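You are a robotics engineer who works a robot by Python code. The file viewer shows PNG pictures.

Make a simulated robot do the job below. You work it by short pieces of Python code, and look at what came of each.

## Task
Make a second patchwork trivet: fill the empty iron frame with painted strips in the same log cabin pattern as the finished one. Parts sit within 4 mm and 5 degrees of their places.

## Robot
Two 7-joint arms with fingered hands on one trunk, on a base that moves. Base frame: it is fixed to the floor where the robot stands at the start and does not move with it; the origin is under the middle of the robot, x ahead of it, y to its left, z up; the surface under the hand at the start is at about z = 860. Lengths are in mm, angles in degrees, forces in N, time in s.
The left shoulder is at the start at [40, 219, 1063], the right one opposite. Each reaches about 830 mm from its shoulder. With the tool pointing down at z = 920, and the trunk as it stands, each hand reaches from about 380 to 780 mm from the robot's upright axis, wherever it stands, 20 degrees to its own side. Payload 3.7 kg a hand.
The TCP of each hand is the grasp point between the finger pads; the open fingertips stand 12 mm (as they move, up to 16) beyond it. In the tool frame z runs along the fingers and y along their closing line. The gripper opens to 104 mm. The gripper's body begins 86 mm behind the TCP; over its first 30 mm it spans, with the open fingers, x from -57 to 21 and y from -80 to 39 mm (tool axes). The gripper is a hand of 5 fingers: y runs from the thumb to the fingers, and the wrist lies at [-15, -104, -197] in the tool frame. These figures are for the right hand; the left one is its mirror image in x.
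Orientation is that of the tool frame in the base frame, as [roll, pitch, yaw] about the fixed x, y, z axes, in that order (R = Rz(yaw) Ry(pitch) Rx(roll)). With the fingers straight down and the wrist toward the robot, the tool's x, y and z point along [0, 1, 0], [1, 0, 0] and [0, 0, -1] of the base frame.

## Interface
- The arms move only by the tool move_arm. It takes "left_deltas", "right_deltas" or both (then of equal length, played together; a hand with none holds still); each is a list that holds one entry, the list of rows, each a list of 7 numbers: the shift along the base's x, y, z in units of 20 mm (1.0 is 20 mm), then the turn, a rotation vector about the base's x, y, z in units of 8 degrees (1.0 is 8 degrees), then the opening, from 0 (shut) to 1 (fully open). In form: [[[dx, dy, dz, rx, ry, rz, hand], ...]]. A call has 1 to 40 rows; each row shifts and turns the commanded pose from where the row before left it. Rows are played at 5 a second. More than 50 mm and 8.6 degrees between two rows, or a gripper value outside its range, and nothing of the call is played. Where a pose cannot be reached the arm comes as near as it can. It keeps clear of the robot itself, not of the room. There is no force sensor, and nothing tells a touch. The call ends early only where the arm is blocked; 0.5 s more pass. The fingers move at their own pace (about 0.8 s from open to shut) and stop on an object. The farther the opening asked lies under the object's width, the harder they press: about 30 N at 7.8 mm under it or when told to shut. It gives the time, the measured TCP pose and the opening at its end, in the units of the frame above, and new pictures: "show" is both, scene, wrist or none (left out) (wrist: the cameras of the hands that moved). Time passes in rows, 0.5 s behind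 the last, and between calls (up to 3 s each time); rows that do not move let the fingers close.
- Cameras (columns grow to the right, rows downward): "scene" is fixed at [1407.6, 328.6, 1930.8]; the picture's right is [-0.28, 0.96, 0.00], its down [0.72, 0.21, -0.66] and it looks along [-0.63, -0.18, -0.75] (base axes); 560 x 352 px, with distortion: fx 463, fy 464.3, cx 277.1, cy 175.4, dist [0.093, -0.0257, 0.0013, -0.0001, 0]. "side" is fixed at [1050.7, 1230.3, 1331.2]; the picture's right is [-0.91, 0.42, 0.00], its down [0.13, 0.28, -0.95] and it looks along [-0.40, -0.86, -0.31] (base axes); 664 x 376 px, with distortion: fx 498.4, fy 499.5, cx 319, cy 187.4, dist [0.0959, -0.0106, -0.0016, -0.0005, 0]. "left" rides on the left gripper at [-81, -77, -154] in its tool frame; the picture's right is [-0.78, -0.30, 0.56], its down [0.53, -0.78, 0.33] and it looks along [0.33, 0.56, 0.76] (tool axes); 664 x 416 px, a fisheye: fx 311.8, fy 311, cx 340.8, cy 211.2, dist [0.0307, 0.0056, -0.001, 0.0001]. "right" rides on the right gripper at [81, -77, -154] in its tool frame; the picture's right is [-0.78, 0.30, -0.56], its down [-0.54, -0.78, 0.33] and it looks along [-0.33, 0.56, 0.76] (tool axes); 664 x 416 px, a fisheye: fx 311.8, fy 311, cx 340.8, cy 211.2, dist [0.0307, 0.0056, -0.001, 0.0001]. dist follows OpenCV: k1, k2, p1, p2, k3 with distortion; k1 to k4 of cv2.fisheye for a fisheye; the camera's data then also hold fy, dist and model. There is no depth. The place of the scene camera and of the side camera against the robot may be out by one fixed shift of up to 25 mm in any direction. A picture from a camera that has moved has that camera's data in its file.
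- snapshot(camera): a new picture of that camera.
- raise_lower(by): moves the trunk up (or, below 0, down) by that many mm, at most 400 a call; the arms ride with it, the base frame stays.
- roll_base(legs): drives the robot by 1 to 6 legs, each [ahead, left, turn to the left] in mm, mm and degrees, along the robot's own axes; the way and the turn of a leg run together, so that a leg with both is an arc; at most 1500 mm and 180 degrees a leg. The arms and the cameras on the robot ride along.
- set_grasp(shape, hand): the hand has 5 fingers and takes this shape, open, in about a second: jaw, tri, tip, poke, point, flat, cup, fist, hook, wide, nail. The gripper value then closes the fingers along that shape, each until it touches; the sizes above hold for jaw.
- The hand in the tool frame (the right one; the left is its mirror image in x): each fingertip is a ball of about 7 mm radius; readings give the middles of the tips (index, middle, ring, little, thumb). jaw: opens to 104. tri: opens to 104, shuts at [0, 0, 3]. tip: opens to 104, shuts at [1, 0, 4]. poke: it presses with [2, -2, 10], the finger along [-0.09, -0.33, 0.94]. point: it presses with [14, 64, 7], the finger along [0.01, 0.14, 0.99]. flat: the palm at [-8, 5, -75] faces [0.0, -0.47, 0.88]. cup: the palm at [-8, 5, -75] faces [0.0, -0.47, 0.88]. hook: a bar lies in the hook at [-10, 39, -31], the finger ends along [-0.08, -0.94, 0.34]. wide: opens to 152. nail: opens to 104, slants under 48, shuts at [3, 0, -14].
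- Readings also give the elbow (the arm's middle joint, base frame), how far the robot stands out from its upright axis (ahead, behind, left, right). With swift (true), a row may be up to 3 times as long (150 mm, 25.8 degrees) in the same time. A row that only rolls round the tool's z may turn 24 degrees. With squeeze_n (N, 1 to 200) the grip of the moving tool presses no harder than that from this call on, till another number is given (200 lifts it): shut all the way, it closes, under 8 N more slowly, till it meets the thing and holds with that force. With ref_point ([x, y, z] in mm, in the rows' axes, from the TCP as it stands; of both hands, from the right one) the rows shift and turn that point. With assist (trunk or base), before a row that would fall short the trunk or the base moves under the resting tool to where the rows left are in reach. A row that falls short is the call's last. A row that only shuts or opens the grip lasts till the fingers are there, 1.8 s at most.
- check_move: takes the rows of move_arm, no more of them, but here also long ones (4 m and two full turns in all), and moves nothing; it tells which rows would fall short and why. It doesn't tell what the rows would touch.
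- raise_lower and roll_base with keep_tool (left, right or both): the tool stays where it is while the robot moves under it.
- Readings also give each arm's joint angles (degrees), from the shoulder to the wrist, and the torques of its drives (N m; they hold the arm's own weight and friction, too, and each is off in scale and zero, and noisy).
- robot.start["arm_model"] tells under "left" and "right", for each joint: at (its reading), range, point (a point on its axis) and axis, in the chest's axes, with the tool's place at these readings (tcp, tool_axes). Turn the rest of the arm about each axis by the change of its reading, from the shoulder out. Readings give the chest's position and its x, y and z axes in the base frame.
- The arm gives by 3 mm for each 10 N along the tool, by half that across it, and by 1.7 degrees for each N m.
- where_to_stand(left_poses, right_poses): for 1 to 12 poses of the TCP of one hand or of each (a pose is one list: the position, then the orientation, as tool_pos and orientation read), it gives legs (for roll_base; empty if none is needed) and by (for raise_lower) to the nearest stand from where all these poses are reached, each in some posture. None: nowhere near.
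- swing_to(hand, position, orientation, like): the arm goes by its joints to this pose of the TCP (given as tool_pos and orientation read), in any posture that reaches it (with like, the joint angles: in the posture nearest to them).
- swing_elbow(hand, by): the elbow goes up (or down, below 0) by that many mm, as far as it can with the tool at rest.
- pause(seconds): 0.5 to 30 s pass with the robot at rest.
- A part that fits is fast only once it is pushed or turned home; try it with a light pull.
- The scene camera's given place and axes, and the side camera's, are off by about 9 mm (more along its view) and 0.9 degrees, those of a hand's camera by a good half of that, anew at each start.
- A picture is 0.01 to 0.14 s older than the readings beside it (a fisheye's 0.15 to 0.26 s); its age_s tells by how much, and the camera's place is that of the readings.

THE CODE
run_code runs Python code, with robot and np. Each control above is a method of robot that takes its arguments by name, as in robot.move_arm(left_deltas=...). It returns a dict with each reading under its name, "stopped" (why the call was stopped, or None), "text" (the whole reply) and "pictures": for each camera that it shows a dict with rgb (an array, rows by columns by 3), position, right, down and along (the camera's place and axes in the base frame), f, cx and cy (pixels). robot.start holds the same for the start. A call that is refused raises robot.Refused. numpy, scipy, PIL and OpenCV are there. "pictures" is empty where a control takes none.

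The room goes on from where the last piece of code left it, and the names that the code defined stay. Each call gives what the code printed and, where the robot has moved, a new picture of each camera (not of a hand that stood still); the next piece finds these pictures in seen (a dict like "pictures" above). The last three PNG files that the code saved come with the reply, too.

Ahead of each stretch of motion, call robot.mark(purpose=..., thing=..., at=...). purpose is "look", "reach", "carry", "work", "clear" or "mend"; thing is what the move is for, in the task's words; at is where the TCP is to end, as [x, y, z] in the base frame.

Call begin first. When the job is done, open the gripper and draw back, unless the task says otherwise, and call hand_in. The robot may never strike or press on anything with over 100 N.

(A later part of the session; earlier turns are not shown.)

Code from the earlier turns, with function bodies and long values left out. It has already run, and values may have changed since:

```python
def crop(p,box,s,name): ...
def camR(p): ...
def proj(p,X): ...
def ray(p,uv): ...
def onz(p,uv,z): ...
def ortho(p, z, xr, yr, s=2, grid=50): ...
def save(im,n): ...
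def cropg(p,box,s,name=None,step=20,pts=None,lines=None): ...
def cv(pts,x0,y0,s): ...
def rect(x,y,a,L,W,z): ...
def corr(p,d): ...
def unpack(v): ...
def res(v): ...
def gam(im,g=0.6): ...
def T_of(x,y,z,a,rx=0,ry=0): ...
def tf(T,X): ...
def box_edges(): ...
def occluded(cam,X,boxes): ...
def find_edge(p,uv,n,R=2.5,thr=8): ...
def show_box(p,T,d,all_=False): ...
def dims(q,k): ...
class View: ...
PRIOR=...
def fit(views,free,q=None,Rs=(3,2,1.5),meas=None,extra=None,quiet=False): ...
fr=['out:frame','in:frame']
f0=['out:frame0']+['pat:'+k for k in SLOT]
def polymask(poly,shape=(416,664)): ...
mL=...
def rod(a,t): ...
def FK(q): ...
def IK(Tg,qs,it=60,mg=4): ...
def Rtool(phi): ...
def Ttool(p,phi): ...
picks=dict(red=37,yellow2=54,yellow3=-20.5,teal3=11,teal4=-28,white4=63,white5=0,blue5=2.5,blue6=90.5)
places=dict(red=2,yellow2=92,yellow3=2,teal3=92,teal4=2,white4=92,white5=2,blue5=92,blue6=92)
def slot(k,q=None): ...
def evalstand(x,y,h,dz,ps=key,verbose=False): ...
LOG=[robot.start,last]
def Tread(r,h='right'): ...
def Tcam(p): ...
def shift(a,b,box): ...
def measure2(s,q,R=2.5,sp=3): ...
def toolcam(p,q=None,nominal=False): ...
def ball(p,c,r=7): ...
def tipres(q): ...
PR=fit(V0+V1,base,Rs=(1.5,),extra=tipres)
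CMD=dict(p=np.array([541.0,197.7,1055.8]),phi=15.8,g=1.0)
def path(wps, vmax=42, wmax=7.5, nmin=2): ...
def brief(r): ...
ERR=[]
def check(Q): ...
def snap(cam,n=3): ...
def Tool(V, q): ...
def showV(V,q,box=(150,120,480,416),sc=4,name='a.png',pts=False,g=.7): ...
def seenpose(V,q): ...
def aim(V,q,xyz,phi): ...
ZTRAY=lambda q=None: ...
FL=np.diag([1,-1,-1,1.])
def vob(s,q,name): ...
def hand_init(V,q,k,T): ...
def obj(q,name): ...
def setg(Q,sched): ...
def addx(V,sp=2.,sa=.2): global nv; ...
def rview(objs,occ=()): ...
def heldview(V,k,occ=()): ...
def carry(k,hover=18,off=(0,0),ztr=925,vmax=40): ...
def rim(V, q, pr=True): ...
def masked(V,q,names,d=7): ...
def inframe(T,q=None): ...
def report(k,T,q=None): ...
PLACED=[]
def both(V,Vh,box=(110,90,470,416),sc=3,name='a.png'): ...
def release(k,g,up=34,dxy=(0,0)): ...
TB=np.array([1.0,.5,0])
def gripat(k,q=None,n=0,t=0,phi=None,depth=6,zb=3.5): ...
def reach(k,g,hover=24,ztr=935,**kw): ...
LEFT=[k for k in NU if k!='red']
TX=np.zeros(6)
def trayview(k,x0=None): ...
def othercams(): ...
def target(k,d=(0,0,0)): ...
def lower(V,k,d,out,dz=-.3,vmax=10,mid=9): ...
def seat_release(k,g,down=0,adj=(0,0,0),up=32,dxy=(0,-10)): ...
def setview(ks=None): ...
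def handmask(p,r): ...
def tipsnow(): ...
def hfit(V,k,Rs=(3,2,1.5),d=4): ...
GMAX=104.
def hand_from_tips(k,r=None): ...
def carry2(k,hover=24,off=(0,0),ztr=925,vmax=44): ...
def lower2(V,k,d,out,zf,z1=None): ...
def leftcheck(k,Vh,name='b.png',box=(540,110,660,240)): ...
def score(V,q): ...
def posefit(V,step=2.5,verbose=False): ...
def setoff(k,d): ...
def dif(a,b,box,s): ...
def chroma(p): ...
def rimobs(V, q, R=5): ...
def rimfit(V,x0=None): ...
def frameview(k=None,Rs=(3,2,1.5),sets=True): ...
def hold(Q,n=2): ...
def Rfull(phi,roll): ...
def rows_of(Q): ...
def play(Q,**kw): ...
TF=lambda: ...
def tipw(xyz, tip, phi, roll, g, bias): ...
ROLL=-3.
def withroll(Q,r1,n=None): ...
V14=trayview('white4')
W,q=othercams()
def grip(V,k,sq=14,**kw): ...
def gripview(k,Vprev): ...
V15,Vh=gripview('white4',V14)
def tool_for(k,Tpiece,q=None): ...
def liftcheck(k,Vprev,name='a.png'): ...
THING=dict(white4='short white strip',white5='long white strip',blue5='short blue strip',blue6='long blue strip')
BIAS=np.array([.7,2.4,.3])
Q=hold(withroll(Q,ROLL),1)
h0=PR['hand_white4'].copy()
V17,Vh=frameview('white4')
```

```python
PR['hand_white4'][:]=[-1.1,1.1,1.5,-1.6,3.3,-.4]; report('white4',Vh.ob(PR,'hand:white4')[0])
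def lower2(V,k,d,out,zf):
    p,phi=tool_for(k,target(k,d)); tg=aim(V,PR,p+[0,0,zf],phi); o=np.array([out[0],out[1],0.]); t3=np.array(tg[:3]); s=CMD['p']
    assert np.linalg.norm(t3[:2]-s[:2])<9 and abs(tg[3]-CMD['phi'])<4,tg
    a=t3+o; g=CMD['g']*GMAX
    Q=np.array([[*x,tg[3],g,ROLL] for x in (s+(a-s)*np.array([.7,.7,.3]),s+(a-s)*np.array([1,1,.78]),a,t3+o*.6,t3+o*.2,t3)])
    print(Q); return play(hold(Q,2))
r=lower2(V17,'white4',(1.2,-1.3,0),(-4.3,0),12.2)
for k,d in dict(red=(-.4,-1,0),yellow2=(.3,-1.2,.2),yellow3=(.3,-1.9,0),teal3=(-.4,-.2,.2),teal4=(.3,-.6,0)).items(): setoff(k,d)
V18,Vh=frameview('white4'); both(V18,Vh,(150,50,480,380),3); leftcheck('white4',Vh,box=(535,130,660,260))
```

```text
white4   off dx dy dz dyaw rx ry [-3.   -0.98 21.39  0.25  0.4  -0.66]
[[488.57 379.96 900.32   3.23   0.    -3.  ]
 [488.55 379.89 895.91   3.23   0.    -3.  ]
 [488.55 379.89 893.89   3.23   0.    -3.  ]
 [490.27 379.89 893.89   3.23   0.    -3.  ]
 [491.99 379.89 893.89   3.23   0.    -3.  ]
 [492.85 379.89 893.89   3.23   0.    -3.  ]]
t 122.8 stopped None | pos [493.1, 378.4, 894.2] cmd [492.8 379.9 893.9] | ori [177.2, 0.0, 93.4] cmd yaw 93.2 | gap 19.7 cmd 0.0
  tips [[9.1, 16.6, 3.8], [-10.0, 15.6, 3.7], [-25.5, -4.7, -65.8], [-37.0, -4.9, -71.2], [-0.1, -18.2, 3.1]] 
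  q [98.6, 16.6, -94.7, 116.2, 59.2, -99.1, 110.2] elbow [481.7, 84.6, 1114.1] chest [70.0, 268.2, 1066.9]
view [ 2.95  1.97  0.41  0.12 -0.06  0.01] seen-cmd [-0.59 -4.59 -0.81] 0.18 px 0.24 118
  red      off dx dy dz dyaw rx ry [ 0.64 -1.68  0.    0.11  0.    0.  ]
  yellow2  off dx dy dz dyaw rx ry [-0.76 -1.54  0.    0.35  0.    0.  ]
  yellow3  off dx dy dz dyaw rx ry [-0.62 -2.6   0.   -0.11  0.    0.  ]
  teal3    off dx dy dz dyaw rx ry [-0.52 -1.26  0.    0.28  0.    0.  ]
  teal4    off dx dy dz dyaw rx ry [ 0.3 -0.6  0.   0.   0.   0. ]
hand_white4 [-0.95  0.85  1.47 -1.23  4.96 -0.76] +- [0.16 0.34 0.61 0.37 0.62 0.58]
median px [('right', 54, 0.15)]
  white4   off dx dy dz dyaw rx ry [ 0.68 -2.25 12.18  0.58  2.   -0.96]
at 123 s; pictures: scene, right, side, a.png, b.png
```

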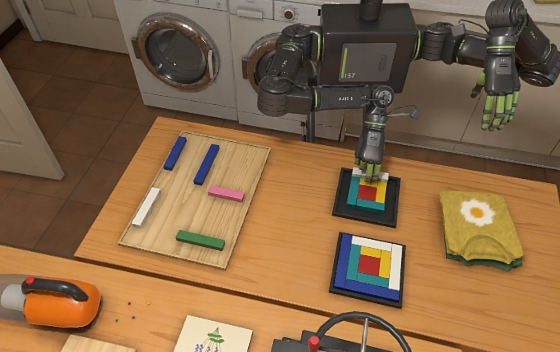

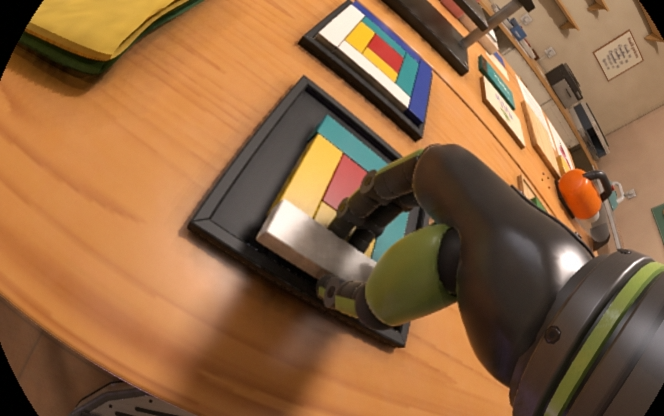

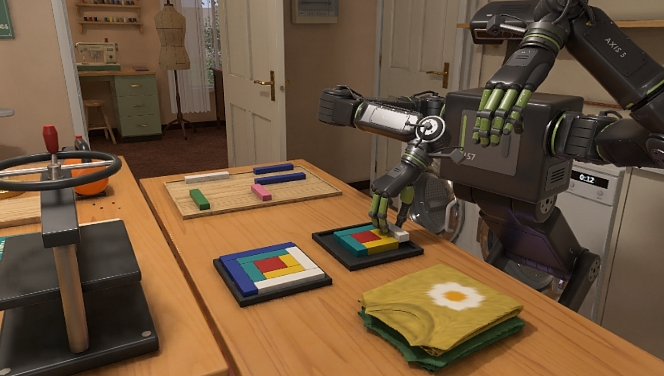

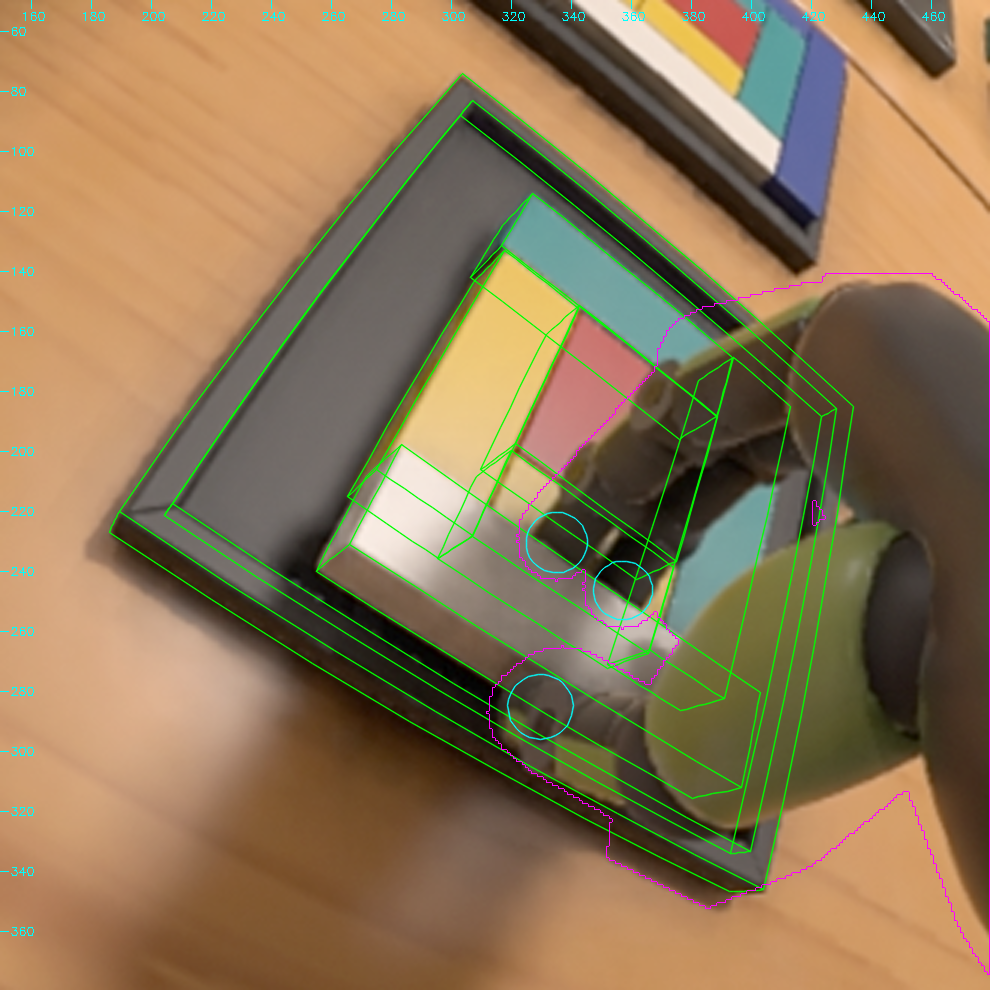

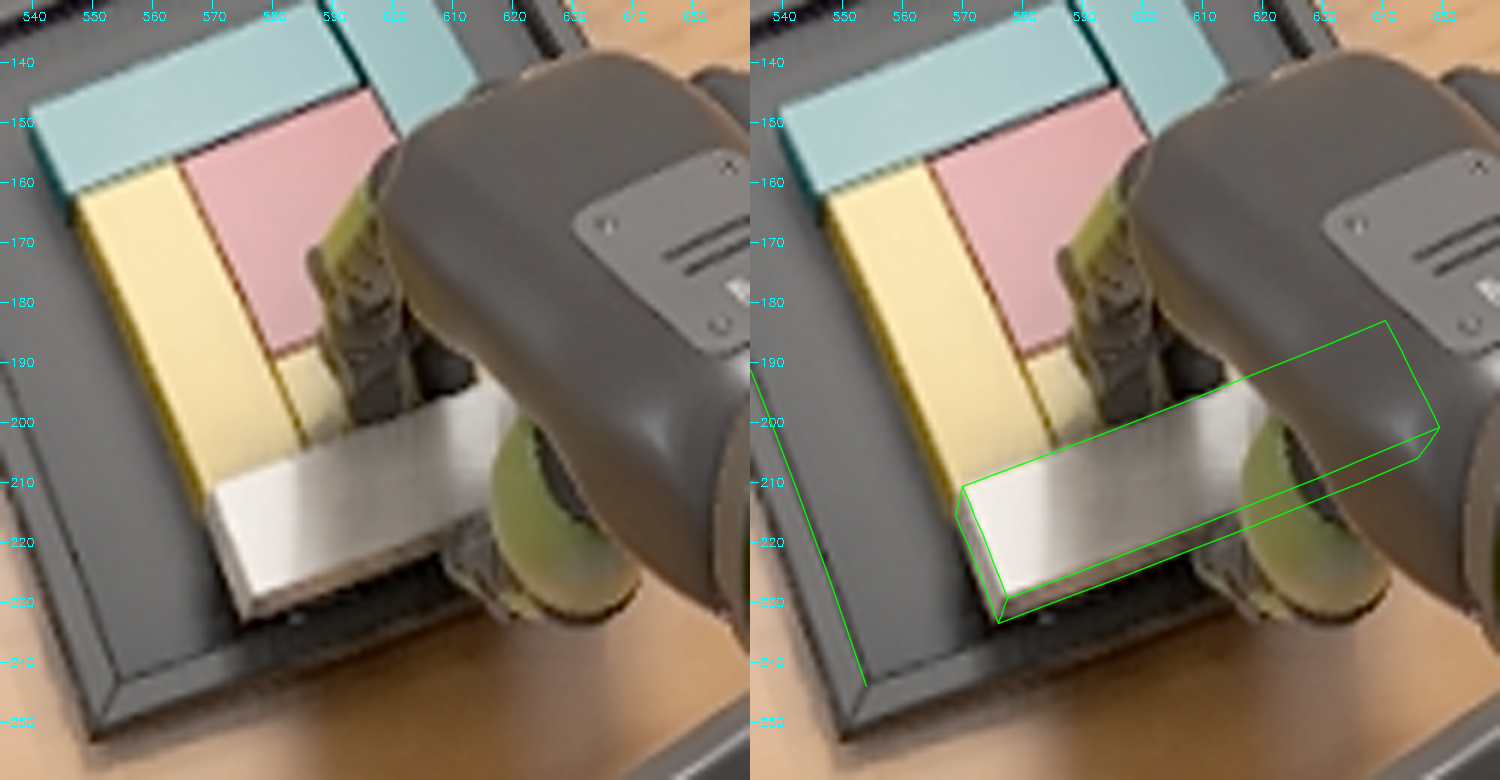

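```python
def drop(k,adj=(0,0,0,0),g=42):
    T=Vh.ob(PR,'hand:'+k)[0]; PR['set_'+k]=np.array([T[0,3]+adj[0],T[1,3]+adj[1],np.degrees(np.arctan2(T[1,0],T[0,0]))+adj[3]]); PLACED.append(k)
    s=CMD['p']+adj[:3]; a=CMD['phi']+adj[3]
    Q=([[*s,a,0,ROLL]]*2 if any(adj) else [])+[[*s,a,g,ROLL]]*2
    return play(np.array(Q))
r=drop('white4',(.6,.7,0,-.2))
V19,_=frameview(); both(V19,None,(150,50,480,380),3)
L=snap('left'); L['rgb']=gam(L['rgb'],.7); cropg(L,(500,100,664,260),6,'b.png')
Sg=snap('side'); Sg['rgb']=gam(Sg['rgb'],.7); cropg(Sg,(305,195,430,275),8,'c.png')
```

```text
t 124.9 stopped None | pos [492.2, 377.8, 894.1] cmd [493.4 380.6 893.9] | ori [177.2, 0.0, 92.9] cmd yaw 93.0 | gap 42.7 cmd 42.0
  tips [[8.7, 28.1, 4.4], [-9.4, 27.2, 3.4], [-25.3, -7.0, -56.0], [-36.9, -7.7, -62.7], [0.5, -29.5, 2.7]] 
  q [98.6, 16.3, -94.6, 115.8, 59.4, -99.4, 110.4] elbow [482.7, 84.5, 1112.4] chest [70.0, 268.2, 1066.9]
view [ 3.09  2.47 -0.09  0.08 -0.01  0.08] seen-cmd [-0.81 -4.66  0.13] -0.18 px 0.24 117
  red      off dx dy dz dyaw rx ry [ 1.42 -1.76  0.   -0.    0.    0.  ]
  yellow2  off dx dy dz dyaw rx ry [-1.47 -2.09  0.    0.43  0.    0.  ]
  yellow3  off dx dy dz dyaw rx ry [ 0.58 -2.63  0.   -0.3   0.    0.  ]
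  teal3    off dx dy dz dyaw rx ry [ 0.25 -1.21  0.   -0.04  0.    0.  ]
  teal4    off dx dy dz dyaw rx ry [ 0.3  -1.18  0.    0.27  0.    0.  ]
  white4   off dx dy dz dyaw rx ry [-0.58 -1.61  0.    0.19  0.    0.  ]
at 125 s; pictures: scene, right, side, a.png, b.png, c.png
```

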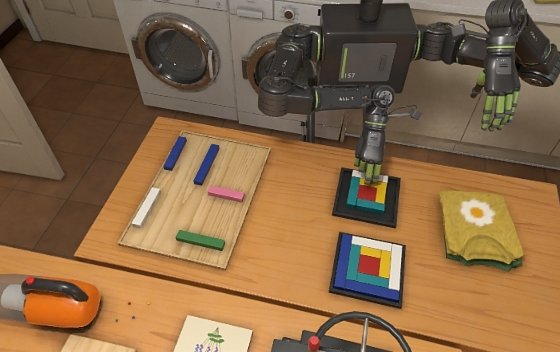

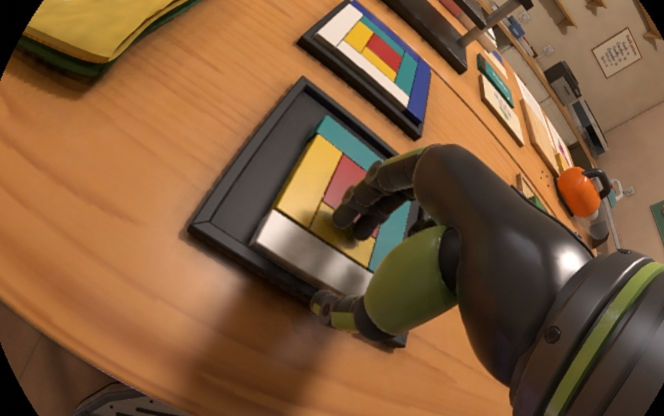

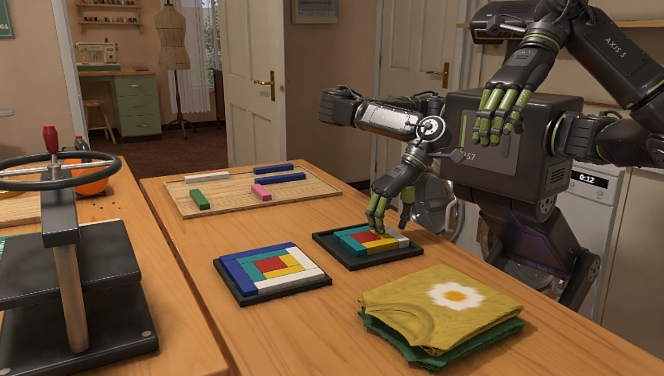

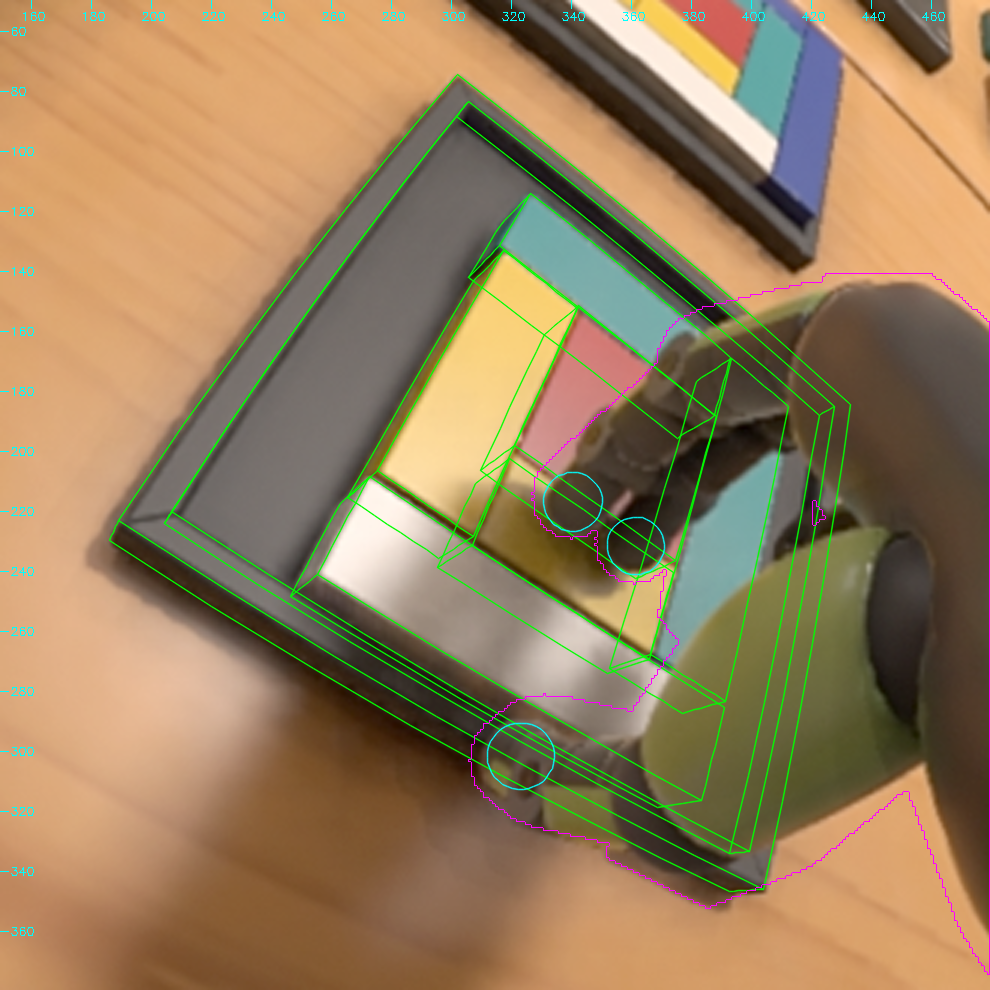

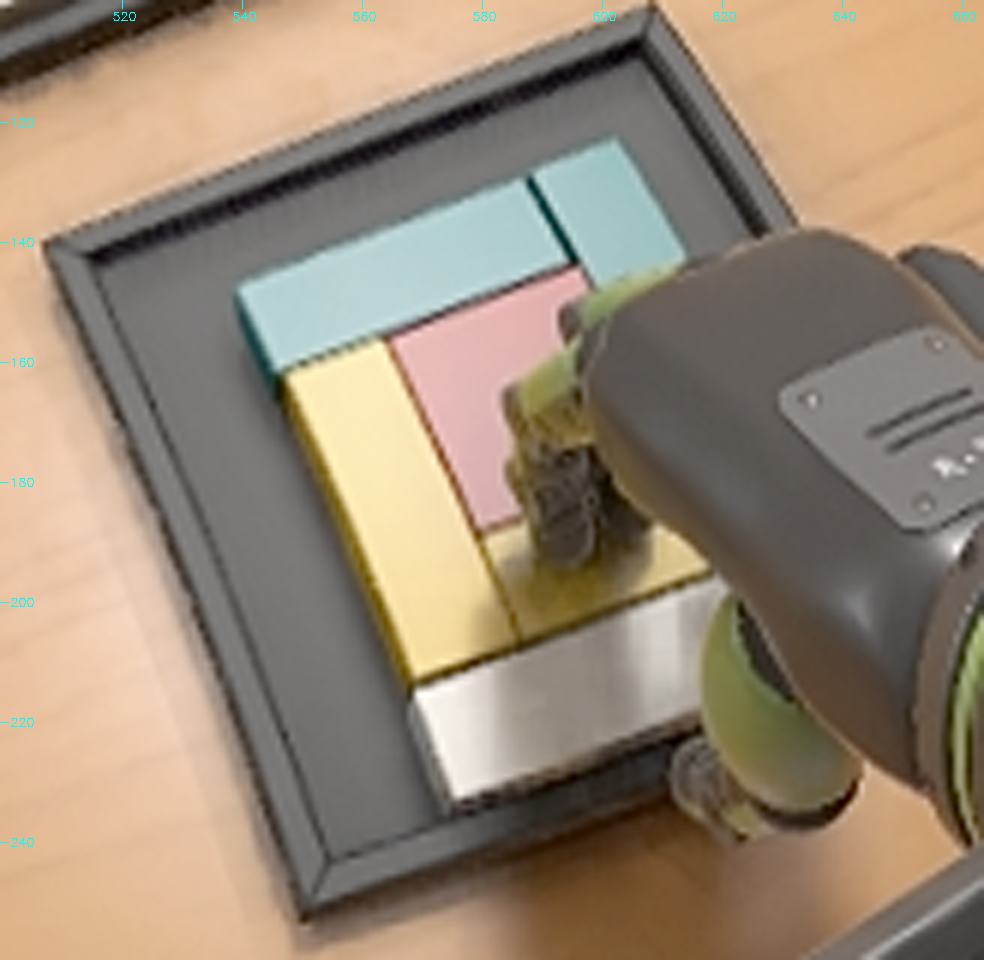

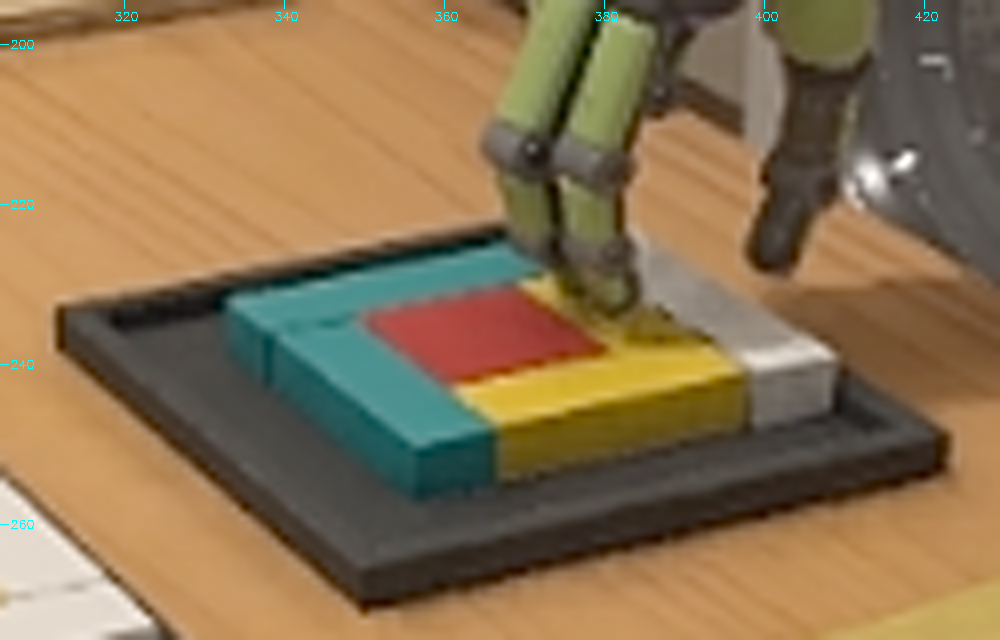

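```python
s=CMD['p']; a=CMD['phi']
robot.mark(purpose='clear',thing='short white strip',at=[493,378,932])
r=play(np.array([[s[0],s[1],s[2]+8,a,42,ROLL],[s[0],s[1],s[2]+26,a,42,ROLL],[s[0],s[1],s[2]+38,a,42,ROLL]]))
W,q=othercams()
Tch=lambda r:np.block([[np.array(r['chest axes']).T,np.array(r['chest position'])[:,None]],[np.zeros((1,3)),np.ones((1,1))]])
before=r; print(r['robot x, y, heading'])
robot.mark(purpose='reach',thing='long white strip',at=[433,290,932])
r=robot.roll_base(legs=[[-95,-210,20]]); last=r; LOG.append(r); print(r['text'])
```

```text
t 126.0 stopped None | pos [493.8, 378.2, 932.0] cmd [493.4 380.6 931.9] | ori [177.1, 0.0, 92.9] cmd yaw 93.0 | gap 42.7 cmd 42.0
  tips [[8.7, 28.1, 4.4], [-9.4, 27.2, 3.4], [-24.6, -6.7, -54.5], [-35.8, -8.3, -61.9], [0.5, -29.5, 2.7]] 
  q [103.1, 16.7, -91.2, 114.8, 64.8, -100.7, 107.9] elbow [477.0, 79.3, 1134.6] chest [70.6, 268.8, 1064.2]
left camera [ 2.65  0.28 -1.2   0.04  0.06  0.12] 0.21
  red      off dx dy dz dyaw rx ry [ 1.7  -0.77  0.   -0.32  0.    0.  ]
  yellow2  off dx dy dz dyaw rx ry [-0.15 -0.97  0.    0.39  0.    0.  ]
  yellow3  off dx dy dz dyaw rx ry [ 0.29 -1.54  0.   -0.41  0.    0.  ]
  teal3    off dx dy dz dyaw rx ry [-0.45  0.04  0.   -0.32  0.    0.  ]
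  teal4    off dx dy dz dyaw rx ry [ 0.04  0.11  0.   -1.51  0.    0.  ]
  white4   off dx dy dz dyaw rx ry [-0.4  -0.61  0.    0.1   0.    0.  ]
[67.5, 269.5, 15.8]
clock: 127.8
left_tool_pos: [301.9, 475.2, 1138.8]
left_orientation: [-179.9, 0.1, 125.7]
left_finger_gap: 103.4
left_shape: jaw
left_fingertips: [[-5.3, 58.1, 2.7], [10.3, 59.4, 3.9], [28.4, 59.3, 0.8], [42.9, 56.6, -18.5], [0.0, -58.9, 1.8]]
left_joint angles: [103.7, 45.8, -50.8, 105.6, 79.4, -115.0, 51.8]
left_joint torques: [12.19, -1.39, 4.7, -0.95, -0.36, 0.64, 0.0]
left_elbow: [33.6, 543.1, 1134.5]
right_tool_pos: [435.5, 286.7, 931.6]
right_orientation: [177.2, 0.0, 112.8]
right_finger_gap: 42.7
right_shape: tri
right_fingertips: [[8.7, 28.1, 4.4], [-9.4, 27.2, 3.4], [-24.6, -6.7, -54.5], [-35.8, -8.3, -61.9], [0.5, -29.5, 2.7]]
right_joint angles: [103.1, 16.7, -91.2, 114.7, 64.8, -100.7, 107.9]
right_joint torques: [10.77, -0.45, 5.7, -1.4, -0.64, -0.18, -0.11]
right_elbow: [524.7, 1.7, 1136.1]
trunk travel left (down, up): [-301.0, 170.0]
robot x, y, heading: [73.1, 35.3, 36.0]
stands out: [516.0, 398.0, 516.0, 343.0]
chest position: [75.3, 38.5, 1064.6]
chest axes: [[0.8115, 0.5843, -0.0013], [-0.5843, 0.8115, -0.0015], [0.0002, 0.002, 1.0]]
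at 128 s; pictures: scene, right, left, side
```

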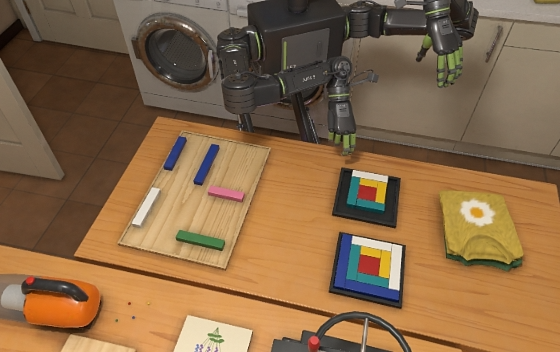

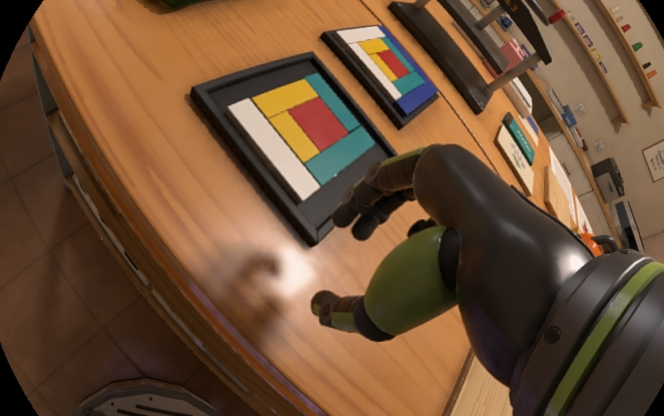

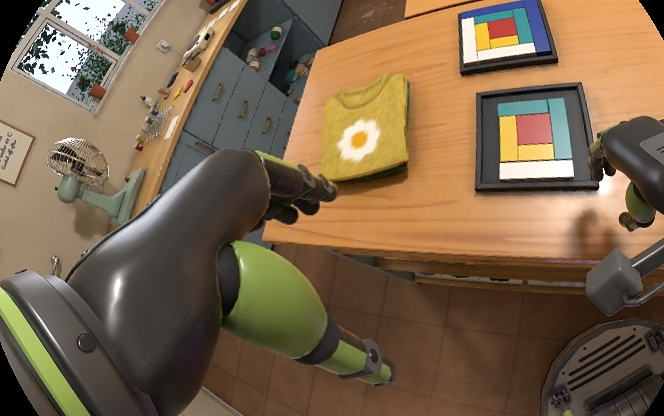

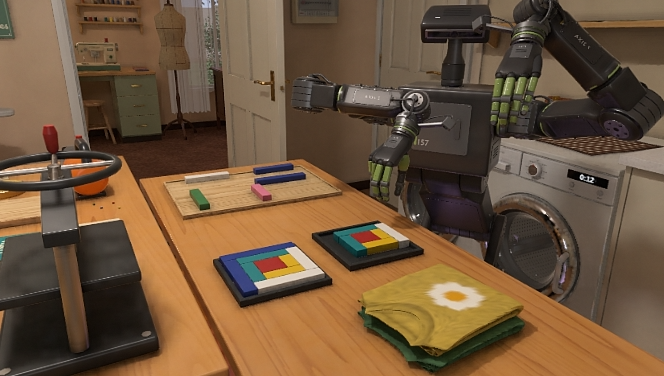

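```python
import inspect
r=robot.snapshot(camera='scene'); print(r['text'])
print(picks, places, ROLL, TB, BIAS, TX)
```

```text
taken
{'red': 37, 'yellow2': 54, 'yellow3': -20.5, 'teal3': 11, 'teal4': 61.3, 'white4': -26.7, 'white5': 90.5, 'blue5': 92.6, 'blue6': 90.7} {'red': 2, 'yellow2': 92, 'yellow3': 2, 'teal3': 92, 'teal4': 92, 'white4': 2, 'white5': 92, 'blue5': 2, 'blue6': 92} -3.0 [1.  0.5 0. ] [0.7 2.4 0.3] [0. 0. 0. 0. 0. 0.]
at 128 s; pictures: none, as the robot has not moved
```

```python
print(last['right_tool_pos'], last['right_orientation'], np.array(ERR)[-6:])
print({k:v for k,v in last.items() if k not in ('pictures','text')})
CMD['p']=np.array([435.3,288,931.7]); CMD['phi']=23.0
k='white5'
Q,p=reach(k,44,hover=22,ztr=928,depth=5.3,zb=3.3); Q=hold(withroll(Q,ROLL,8),1); print(Q.round(1)); check(Q)
S=snap('scene'); save(cropg(S,(60,60,420,300),3),'a.png')
```

```text
[435.5, 286.7, 931.6] [177.2, 0.0, 112.8] [[-0.13 -0.75  0.43  0.07]
 [-0.13 -1.05 -0.27  0.07]
 [-0.93 -1.91  1.22 -0.06]
 [ 0.25 -1.49  0.31  0.17]
 [-1.25 -2.79  0.21 -0.13]
 [ 0.35 -2.39  0.11 -0.13]]
{'stopped': None, 'clock': 127.8, 'left_tool_pos': [301.9, 475.2, 1138.8], 'left_orientation': [-179.9, 0.1, 125.7], 'left_finger_gap': 103.4, 'left_shape': 'jaw', 'left_fingertips': [[-5.3, 58.1, 2.7], [10.3, 59.4, 3.9], [28.4, 59.3, 0.8], [42.9, 56.6, -18.5], [0.0, -58.9, 1.8]], 'left_joint angles': [103.7, 45.8, -50.8, 105.6, 79.4, -115.0, 51.8], 'left_joint torques': [12.19, -1.39, 4.7, -0.95, -0.36, 0.64, 0.0], 'left_elbow': [33.6, 543.1, 1134.5], 'right_tool_pos': [435.5, 286.7, 931.6], 'right_orientation': [177.2, 0.0, 112.8], 'right_finger_gap': 42.7, 'right_shape': 'tri', 'right_fingertips': [[8.7, 28.1, 4.4], [-9.4, 27.2, 3.4], [-24.6, -6.7, -54.5], [-35.8, -8.3, -61.9], [0.5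, -29.5, 2.7]], 'right_joint angles': [103.1, 16.7, -91.2, 114.7, 64.8, -100.7, 107.9], 'right_joint torques': [10.77, -0.45, 5.7, -1.4, -0.64, -0.18, -0.11], 'right_elbow': [524.7, 1.7, 1136.1], 'trunk travel left (down, up)': [-301.0, 170.0], 'robot x, y, heading': [73.1, 35.3, 36.0], 'stands out': [516.0, 398.0, 516.0, 343.0], 'chest position': [75.3, 38.5, 1064.6], 'chest axes': [[0.8115, 0.5843, -0.0013], [-0.5843, 0.8115, -0.0015], [0.0002, 0.002, 1.0]]}
[[ 440.8  279.8  931.7   24.1   42.    -3. ]
 [ 457.2  255.3  931.7   27.4   42.    -3. ]
 [ 481.3  219.3  931.6   32.5   44.    -3. ]
 [ 505.3  183.3  931.2   38.1   44.    -3. ]
 [ 529.4  147.3  930.6   43.8   44.    -3. ]
 [ 553.5  111.3  929.8   49.5   44.    -3. ]
 [ 577.6   75.4  928.9   55.1   44.    -3. ]
 [ 601.6   39.4  928.    60.3   44.    -3. ]
 [ 625.7    3.4  927.    65.2   44.    -3. ]
 [ 649.8  -32.6  926.1   69.9   44.    -3. ]
 [ 673.8  -68.6  924.9   74.5   44.    -3. ]
 [ 697.9 -104.5  923.4   79.    44.    -3. ]
 [ 721.9 -140.5  921.2   83.3   44.    -3. ]
 [ 745.9 -176.3  917.6   87.4   44.    -3. ]
 [ 761.6 -199.8  909.1   89.8   44.    -3. ]
 [ 766.6 -207.2  905.    90.5   44.    -3. ]
 [ 766.6 -207.2  905.    90.5   44.    -3. ]]
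every row is in reach
right fingertips at the last pose, as now bent (base frame): [[758.0, -182.0, 903.0], [776.0, -182.0, 903.0], [792.0, -219.0, 960.0], [803.0, -221.0, 967.0], [767.0, -239.0, 901.0]]
at 128 s; pictures: scene, side, a.png
```

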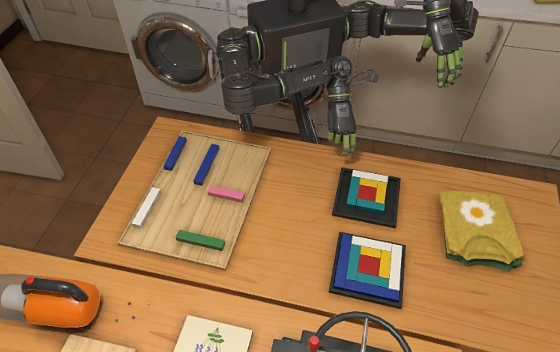

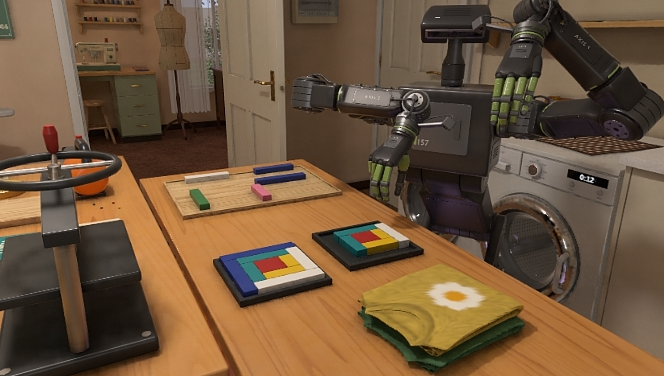

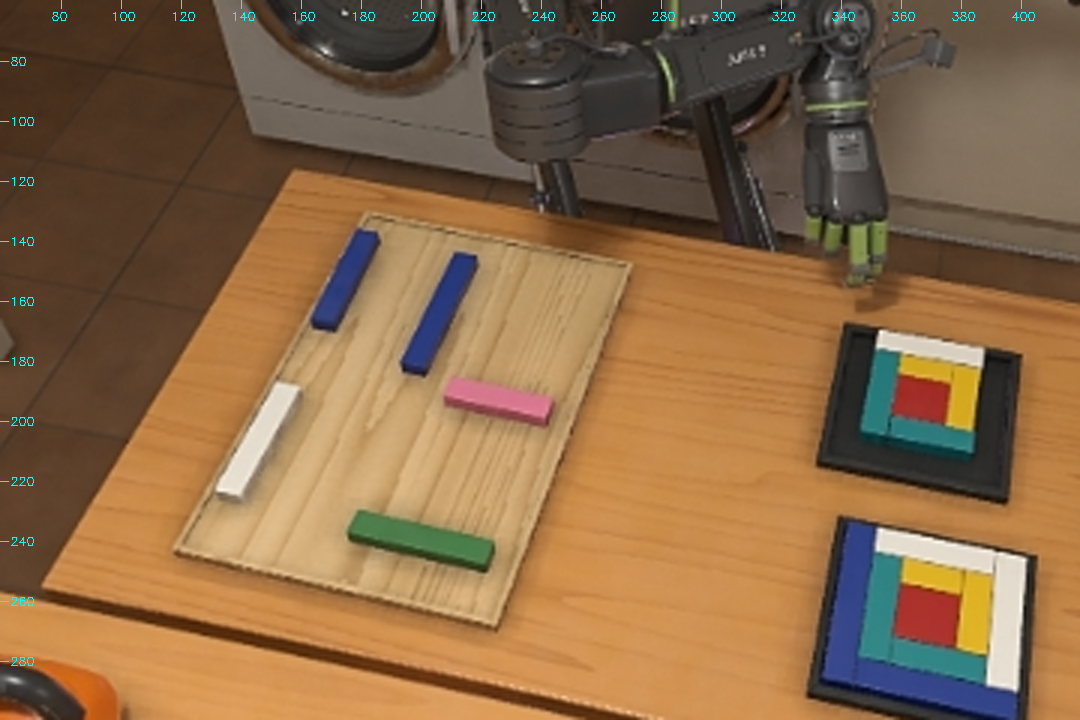

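```python
L=snap('left'); W=View('left',L,fr+f0+['set:'+s for s in PLACED],mL); addx(W)
q=fit([W],[W.extra],Rs=(8,5,3,2),quiet=True); print(q[W.extra],np.median(np.abs(W.res(q,True))).round(2))
showV(W,q,(430,0,640,220),4,'a.png')
R_=snap('right'); save(gam(R_['rgb'],.7),'b.png')
```

```text
[ 6.15  0.72 -2.67  0.17 -0.17 -0.22] 0.24
at 128 s; pictures: a.png, b.png
```

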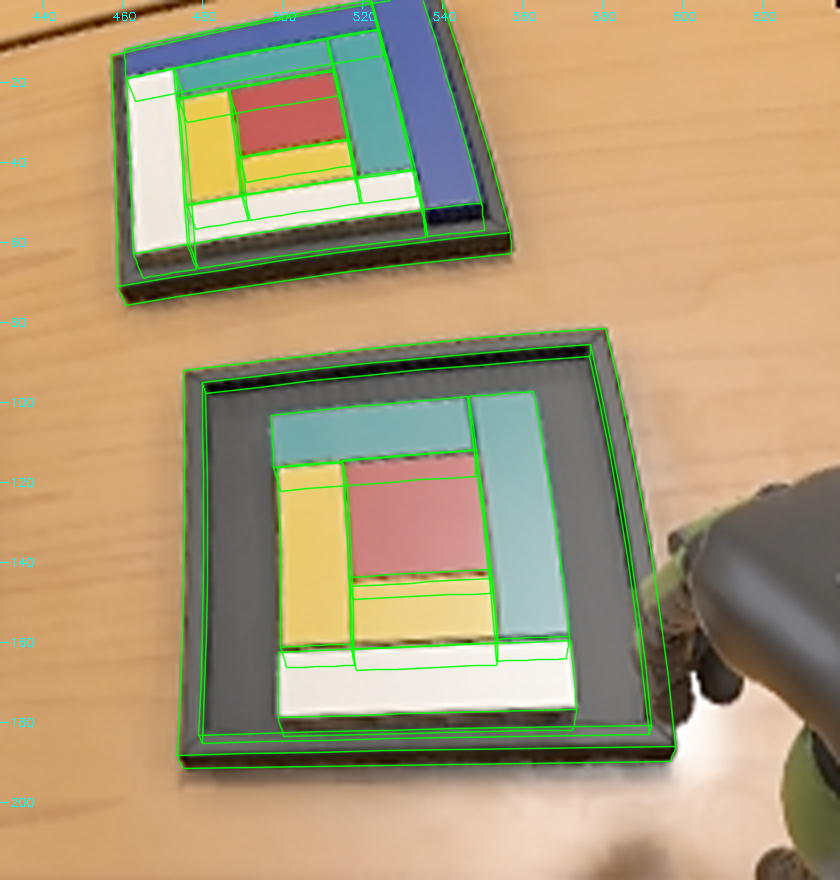

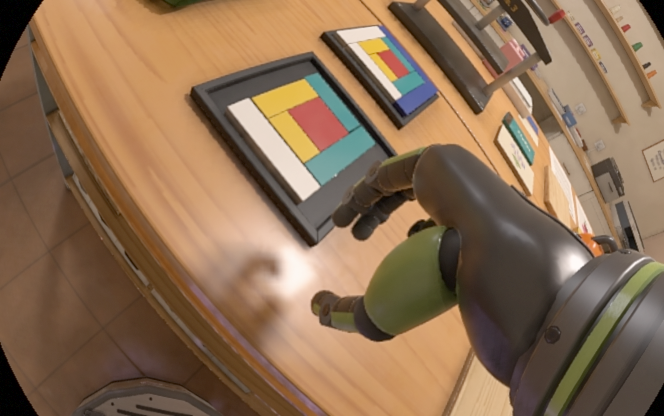

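```python
for kk,d in dict(red=(.5,-.8,0),yellow2=(-.2,-1.,0),yellow3=(.3,-1.5,0),teal3=(-.3,0,0),teal4=(.2,-.6,0),white4=(-.4,-.6,0)).items(): setoff(kk,d)
V=rview(fr+f0+['set:'+s for s in PLACED]); q=fit([V],[V.extra],Rs=(8,5,3,2),quiet=True)
print(q[V.extra],'seen-cmd',seenpose(V,q)[0]-V.cmd['p'],seenpose(V,q)[1]-V.cmd['phi'],np.median(np.abs(V.res(q,True))))
showV(V,q,(170,10,450,260),4,'a.png');
print([ (n,PR[n].round(2)) for n in PR if n.startswith('x')][-30:])
```

```text
[ 4.91  3.76  2.96  0.17 -0.11  0.13] seen-cmd [ 2.86 -7.01 -0.84] -0.17804911780979182 0.23207133575099598
[]
at 128 s; pictures: a.png
```

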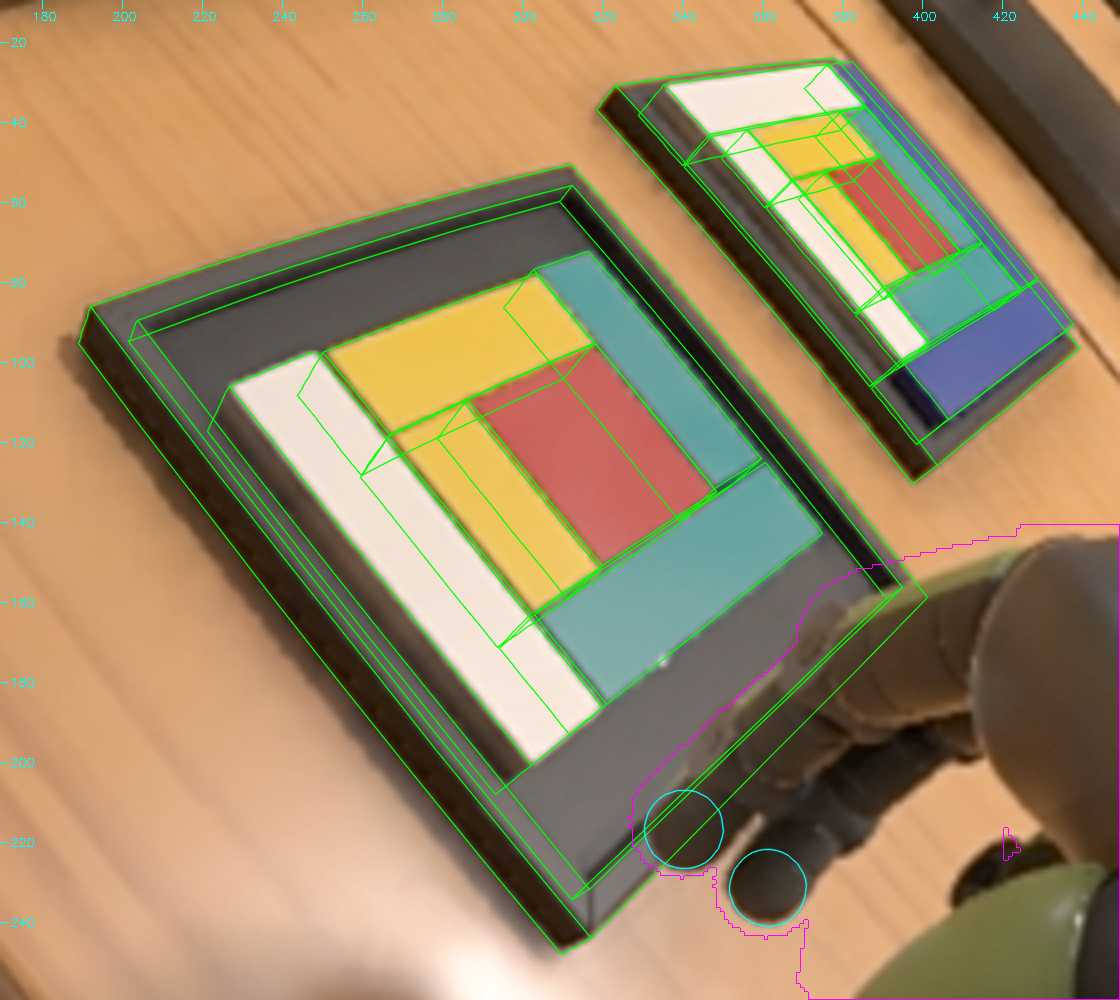

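```python
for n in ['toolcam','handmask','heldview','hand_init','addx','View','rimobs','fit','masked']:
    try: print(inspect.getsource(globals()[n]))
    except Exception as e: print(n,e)
print(np.array(V.camera(q)['position'])-np.array(V.p['position']), np.array(V.camera({**q,V.extra:np.zeros(6)})['position'])-np.array(V.p['position']))
qq=fit([W],[W.extra],Rs=(8,5,3,2),quiet=True)
print(np.array(W.camera(qq)['position'])-np.array(W.camera({**qq,W.extra:np.zeros(6)})['position']))
print(W.extra,V.extra,[ (n,np.round(PR[n],2)) for n in PR if n[:1]==V.extra[:1] and n[-1].isdigit()][-24:])
```

```text
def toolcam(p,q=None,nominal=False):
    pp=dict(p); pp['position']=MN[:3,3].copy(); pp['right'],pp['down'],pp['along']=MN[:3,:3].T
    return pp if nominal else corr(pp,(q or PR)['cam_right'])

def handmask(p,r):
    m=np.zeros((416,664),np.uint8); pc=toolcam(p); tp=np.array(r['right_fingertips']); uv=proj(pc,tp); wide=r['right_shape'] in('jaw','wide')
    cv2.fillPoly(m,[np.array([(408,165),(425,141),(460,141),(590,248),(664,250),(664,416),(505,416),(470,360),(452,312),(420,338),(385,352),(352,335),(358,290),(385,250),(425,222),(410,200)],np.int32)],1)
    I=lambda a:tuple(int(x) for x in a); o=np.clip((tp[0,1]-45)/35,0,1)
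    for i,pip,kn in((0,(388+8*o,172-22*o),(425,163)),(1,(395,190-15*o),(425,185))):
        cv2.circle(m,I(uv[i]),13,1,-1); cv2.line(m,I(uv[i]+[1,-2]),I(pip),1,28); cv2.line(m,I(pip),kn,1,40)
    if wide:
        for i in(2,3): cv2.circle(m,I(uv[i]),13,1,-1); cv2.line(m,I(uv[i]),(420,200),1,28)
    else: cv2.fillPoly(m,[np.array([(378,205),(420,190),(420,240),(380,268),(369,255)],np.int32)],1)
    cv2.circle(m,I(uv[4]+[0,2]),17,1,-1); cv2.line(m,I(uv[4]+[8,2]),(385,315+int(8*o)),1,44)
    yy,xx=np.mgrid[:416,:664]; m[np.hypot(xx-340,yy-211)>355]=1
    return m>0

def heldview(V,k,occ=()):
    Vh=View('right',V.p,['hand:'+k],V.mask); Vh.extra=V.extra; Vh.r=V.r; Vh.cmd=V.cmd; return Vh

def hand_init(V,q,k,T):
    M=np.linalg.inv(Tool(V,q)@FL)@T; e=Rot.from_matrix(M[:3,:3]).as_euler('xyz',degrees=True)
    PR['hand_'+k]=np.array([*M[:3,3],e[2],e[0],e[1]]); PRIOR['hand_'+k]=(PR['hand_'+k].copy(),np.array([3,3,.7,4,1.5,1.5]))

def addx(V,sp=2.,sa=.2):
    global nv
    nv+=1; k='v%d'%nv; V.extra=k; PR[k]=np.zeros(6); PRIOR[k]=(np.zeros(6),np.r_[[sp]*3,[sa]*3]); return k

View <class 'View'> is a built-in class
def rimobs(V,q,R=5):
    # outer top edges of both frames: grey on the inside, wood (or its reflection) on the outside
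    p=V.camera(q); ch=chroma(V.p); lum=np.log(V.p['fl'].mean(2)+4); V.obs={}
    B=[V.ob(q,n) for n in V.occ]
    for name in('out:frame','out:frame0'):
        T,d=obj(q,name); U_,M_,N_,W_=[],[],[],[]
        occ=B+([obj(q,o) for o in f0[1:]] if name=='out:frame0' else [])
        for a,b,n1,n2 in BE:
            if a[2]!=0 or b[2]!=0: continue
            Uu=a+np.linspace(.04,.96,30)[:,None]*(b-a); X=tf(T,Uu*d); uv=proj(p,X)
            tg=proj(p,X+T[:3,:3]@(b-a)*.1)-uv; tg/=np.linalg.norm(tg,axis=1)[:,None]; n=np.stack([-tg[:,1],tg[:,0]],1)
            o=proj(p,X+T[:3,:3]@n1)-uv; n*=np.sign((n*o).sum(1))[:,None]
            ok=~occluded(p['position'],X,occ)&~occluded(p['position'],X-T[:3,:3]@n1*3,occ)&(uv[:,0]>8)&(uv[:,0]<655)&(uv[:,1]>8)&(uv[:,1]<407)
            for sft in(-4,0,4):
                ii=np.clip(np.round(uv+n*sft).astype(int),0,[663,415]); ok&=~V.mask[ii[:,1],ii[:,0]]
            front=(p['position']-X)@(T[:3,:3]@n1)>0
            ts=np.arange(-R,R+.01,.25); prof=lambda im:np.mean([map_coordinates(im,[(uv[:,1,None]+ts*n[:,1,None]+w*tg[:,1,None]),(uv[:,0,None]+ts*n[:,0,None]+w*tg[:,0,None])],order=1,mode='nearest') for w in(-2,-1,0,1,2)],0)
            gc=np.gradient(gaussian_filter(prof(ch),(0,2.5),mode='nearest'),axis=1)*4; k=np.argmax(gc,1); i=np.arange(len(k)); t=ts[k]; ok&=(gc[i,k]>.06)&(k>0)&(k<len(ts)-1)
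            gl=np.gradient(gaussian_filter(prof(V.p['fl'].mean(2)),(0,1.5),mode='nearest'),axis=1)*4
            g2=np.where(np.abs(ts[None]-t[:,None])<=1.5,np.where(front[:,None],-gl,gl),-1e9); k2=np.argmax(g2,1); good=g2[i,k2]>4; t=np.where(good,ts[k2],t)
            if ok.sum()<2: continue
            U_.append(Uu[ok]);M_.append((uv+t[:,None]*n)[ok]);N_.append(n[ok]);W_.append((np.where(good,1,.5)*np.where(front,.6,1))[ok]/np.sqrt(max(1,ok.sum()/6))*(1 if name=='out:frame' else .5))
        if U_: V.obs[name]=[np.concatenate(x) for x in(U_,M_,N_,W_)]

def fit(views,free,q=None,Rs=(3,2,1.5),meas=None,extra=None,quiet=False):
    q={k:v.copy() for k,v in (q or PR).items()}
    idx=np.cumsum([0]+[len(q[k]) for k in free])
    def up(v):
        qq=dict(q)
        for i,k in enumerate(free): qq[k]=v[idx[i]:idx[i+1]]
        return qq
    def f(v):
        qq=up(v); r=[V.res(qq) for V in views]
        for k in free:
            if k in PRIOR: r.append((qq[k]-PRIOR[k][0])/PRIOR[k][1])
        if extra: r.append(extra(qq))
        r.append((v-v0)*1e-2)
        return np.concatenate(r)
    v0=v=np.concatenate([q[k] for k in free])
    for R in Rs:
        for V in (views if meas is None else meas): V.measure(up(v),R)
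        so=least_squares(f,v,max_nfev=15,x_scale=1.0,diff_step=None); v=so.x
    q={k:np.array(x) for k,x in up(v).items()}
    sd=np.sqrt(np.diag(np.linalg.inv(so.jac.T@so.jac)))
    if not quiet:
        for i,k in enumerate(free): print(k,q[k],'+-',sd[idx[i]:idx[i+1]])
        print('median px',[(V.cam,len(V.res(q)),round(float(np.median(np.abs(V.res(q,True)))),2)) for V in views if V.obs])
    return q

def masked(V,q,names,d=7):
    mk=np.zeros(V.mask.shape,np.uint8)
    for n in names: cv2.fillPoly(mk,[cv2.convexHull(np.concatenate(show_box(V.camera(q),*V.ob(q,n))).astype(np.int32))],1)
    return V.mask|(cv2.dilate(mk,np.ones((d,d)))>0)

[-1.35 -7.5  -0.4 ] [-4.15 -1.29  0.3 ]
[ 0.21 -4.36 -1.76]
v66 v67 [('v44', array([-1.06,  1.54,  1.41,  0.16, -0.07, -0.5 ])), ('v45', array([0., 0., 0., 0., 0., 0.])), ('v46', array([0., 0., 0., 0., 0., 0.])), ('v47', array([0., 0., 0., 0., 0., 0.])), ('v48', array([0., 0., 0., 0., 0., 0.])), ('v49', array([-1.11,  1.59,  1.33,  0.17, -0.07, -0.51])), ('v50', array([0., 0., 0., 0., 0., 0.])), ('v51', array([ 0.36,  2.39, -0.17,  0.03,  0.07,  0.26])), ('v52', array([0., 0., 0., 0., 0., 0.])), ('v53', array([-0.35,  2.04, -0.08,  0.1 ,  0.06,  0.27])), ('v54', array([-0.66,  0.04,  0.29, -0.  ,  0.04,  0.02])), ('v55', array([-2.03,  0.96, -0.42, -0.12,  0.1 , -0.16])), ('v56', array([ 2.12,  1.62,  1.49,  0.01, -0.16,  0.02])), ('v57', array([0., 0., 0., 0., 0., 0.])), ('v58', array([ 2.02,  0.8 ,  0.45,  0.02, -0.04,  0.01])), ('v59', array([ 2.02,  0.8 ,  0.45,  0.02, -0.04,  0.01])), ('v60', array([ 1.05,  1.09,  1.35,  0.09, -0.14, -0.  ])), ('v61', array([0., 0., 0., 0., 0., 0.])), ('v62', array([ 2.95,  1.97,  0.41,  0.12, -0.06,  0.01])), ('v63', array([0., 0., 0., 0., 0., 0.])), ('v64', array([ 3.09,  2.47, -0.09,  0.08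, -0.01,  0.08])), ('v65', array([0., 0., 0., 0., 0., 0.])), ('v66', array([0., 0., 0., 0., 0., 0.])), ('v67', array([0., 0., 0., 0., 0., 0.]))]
at 128 s; pictures: none, as the robot has not moved
```

```python
ODO=np.array([2.5,-4.5,0]); _snap=snap
def snap(cam,n=3):
    p=_snap(cam,n)
    if cam in('left','right'): p['position']=np.array(p['position'],float)+ODO
    return p
TB=np.array([1,.5,0])-ODO; BIAS=np.array([.7,2.4,.3])-ODO
k='white5'
Q,p=reach(k,44,hover=22,ztr=928,depth=5.3,zb=3.3); Q=hold(withroll(Q,ROLL,8),1); check(Q)
robot.mark(purpose='reach',thing=THING[k],at=[float(x) for x in p.round()])
play(Q)
V=trayview(k); showV(V,PR,(150,60,520,416),3);
```

```text
every row is in reach
right fingertips at the last pose, as now bent (base frame): [[755.0, -177.0, 903.0], [773.0, -177.0, 903.0], [790.0, -215.0, 960.0], [801.0, -216.0, 967.0], [765.0, -234.0, 901.0]]
t 132.0 stopped None | pos [763.8, -206.7, 904.9] cmd [ 764.1 -202.7  905. ] | ori [176.9, 0.0, -179.8] cmd yaw 180.5 | gap 44.2 cmd 44.0
  tips [[8.1, 28.9, 4.1], [-9.4, 29.4, 4.1], [-24.6, -6.7, -54.5], [-35.6, -8.6, -61.9], [-0.2, -30.5, 3.0]] 
  q [96.7, 77.3, -91.5, 44.5, 127.4, -91.8, -85.1] elbow [486.3, -313.0, 1074.0] chest [76.8, 35.1, 1064.4]
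view [-1.3  -5.76  1.34 -0.12 -0.15 -0.05] seen-cmd [-0.92 -2.79  0.15] -0.36 px 0.25 white5 [ 765.67 -207.82    0.28] [ 0.12 -0.12 -0.23]
at 132 s; pictures: scene, right, side, a.png
```

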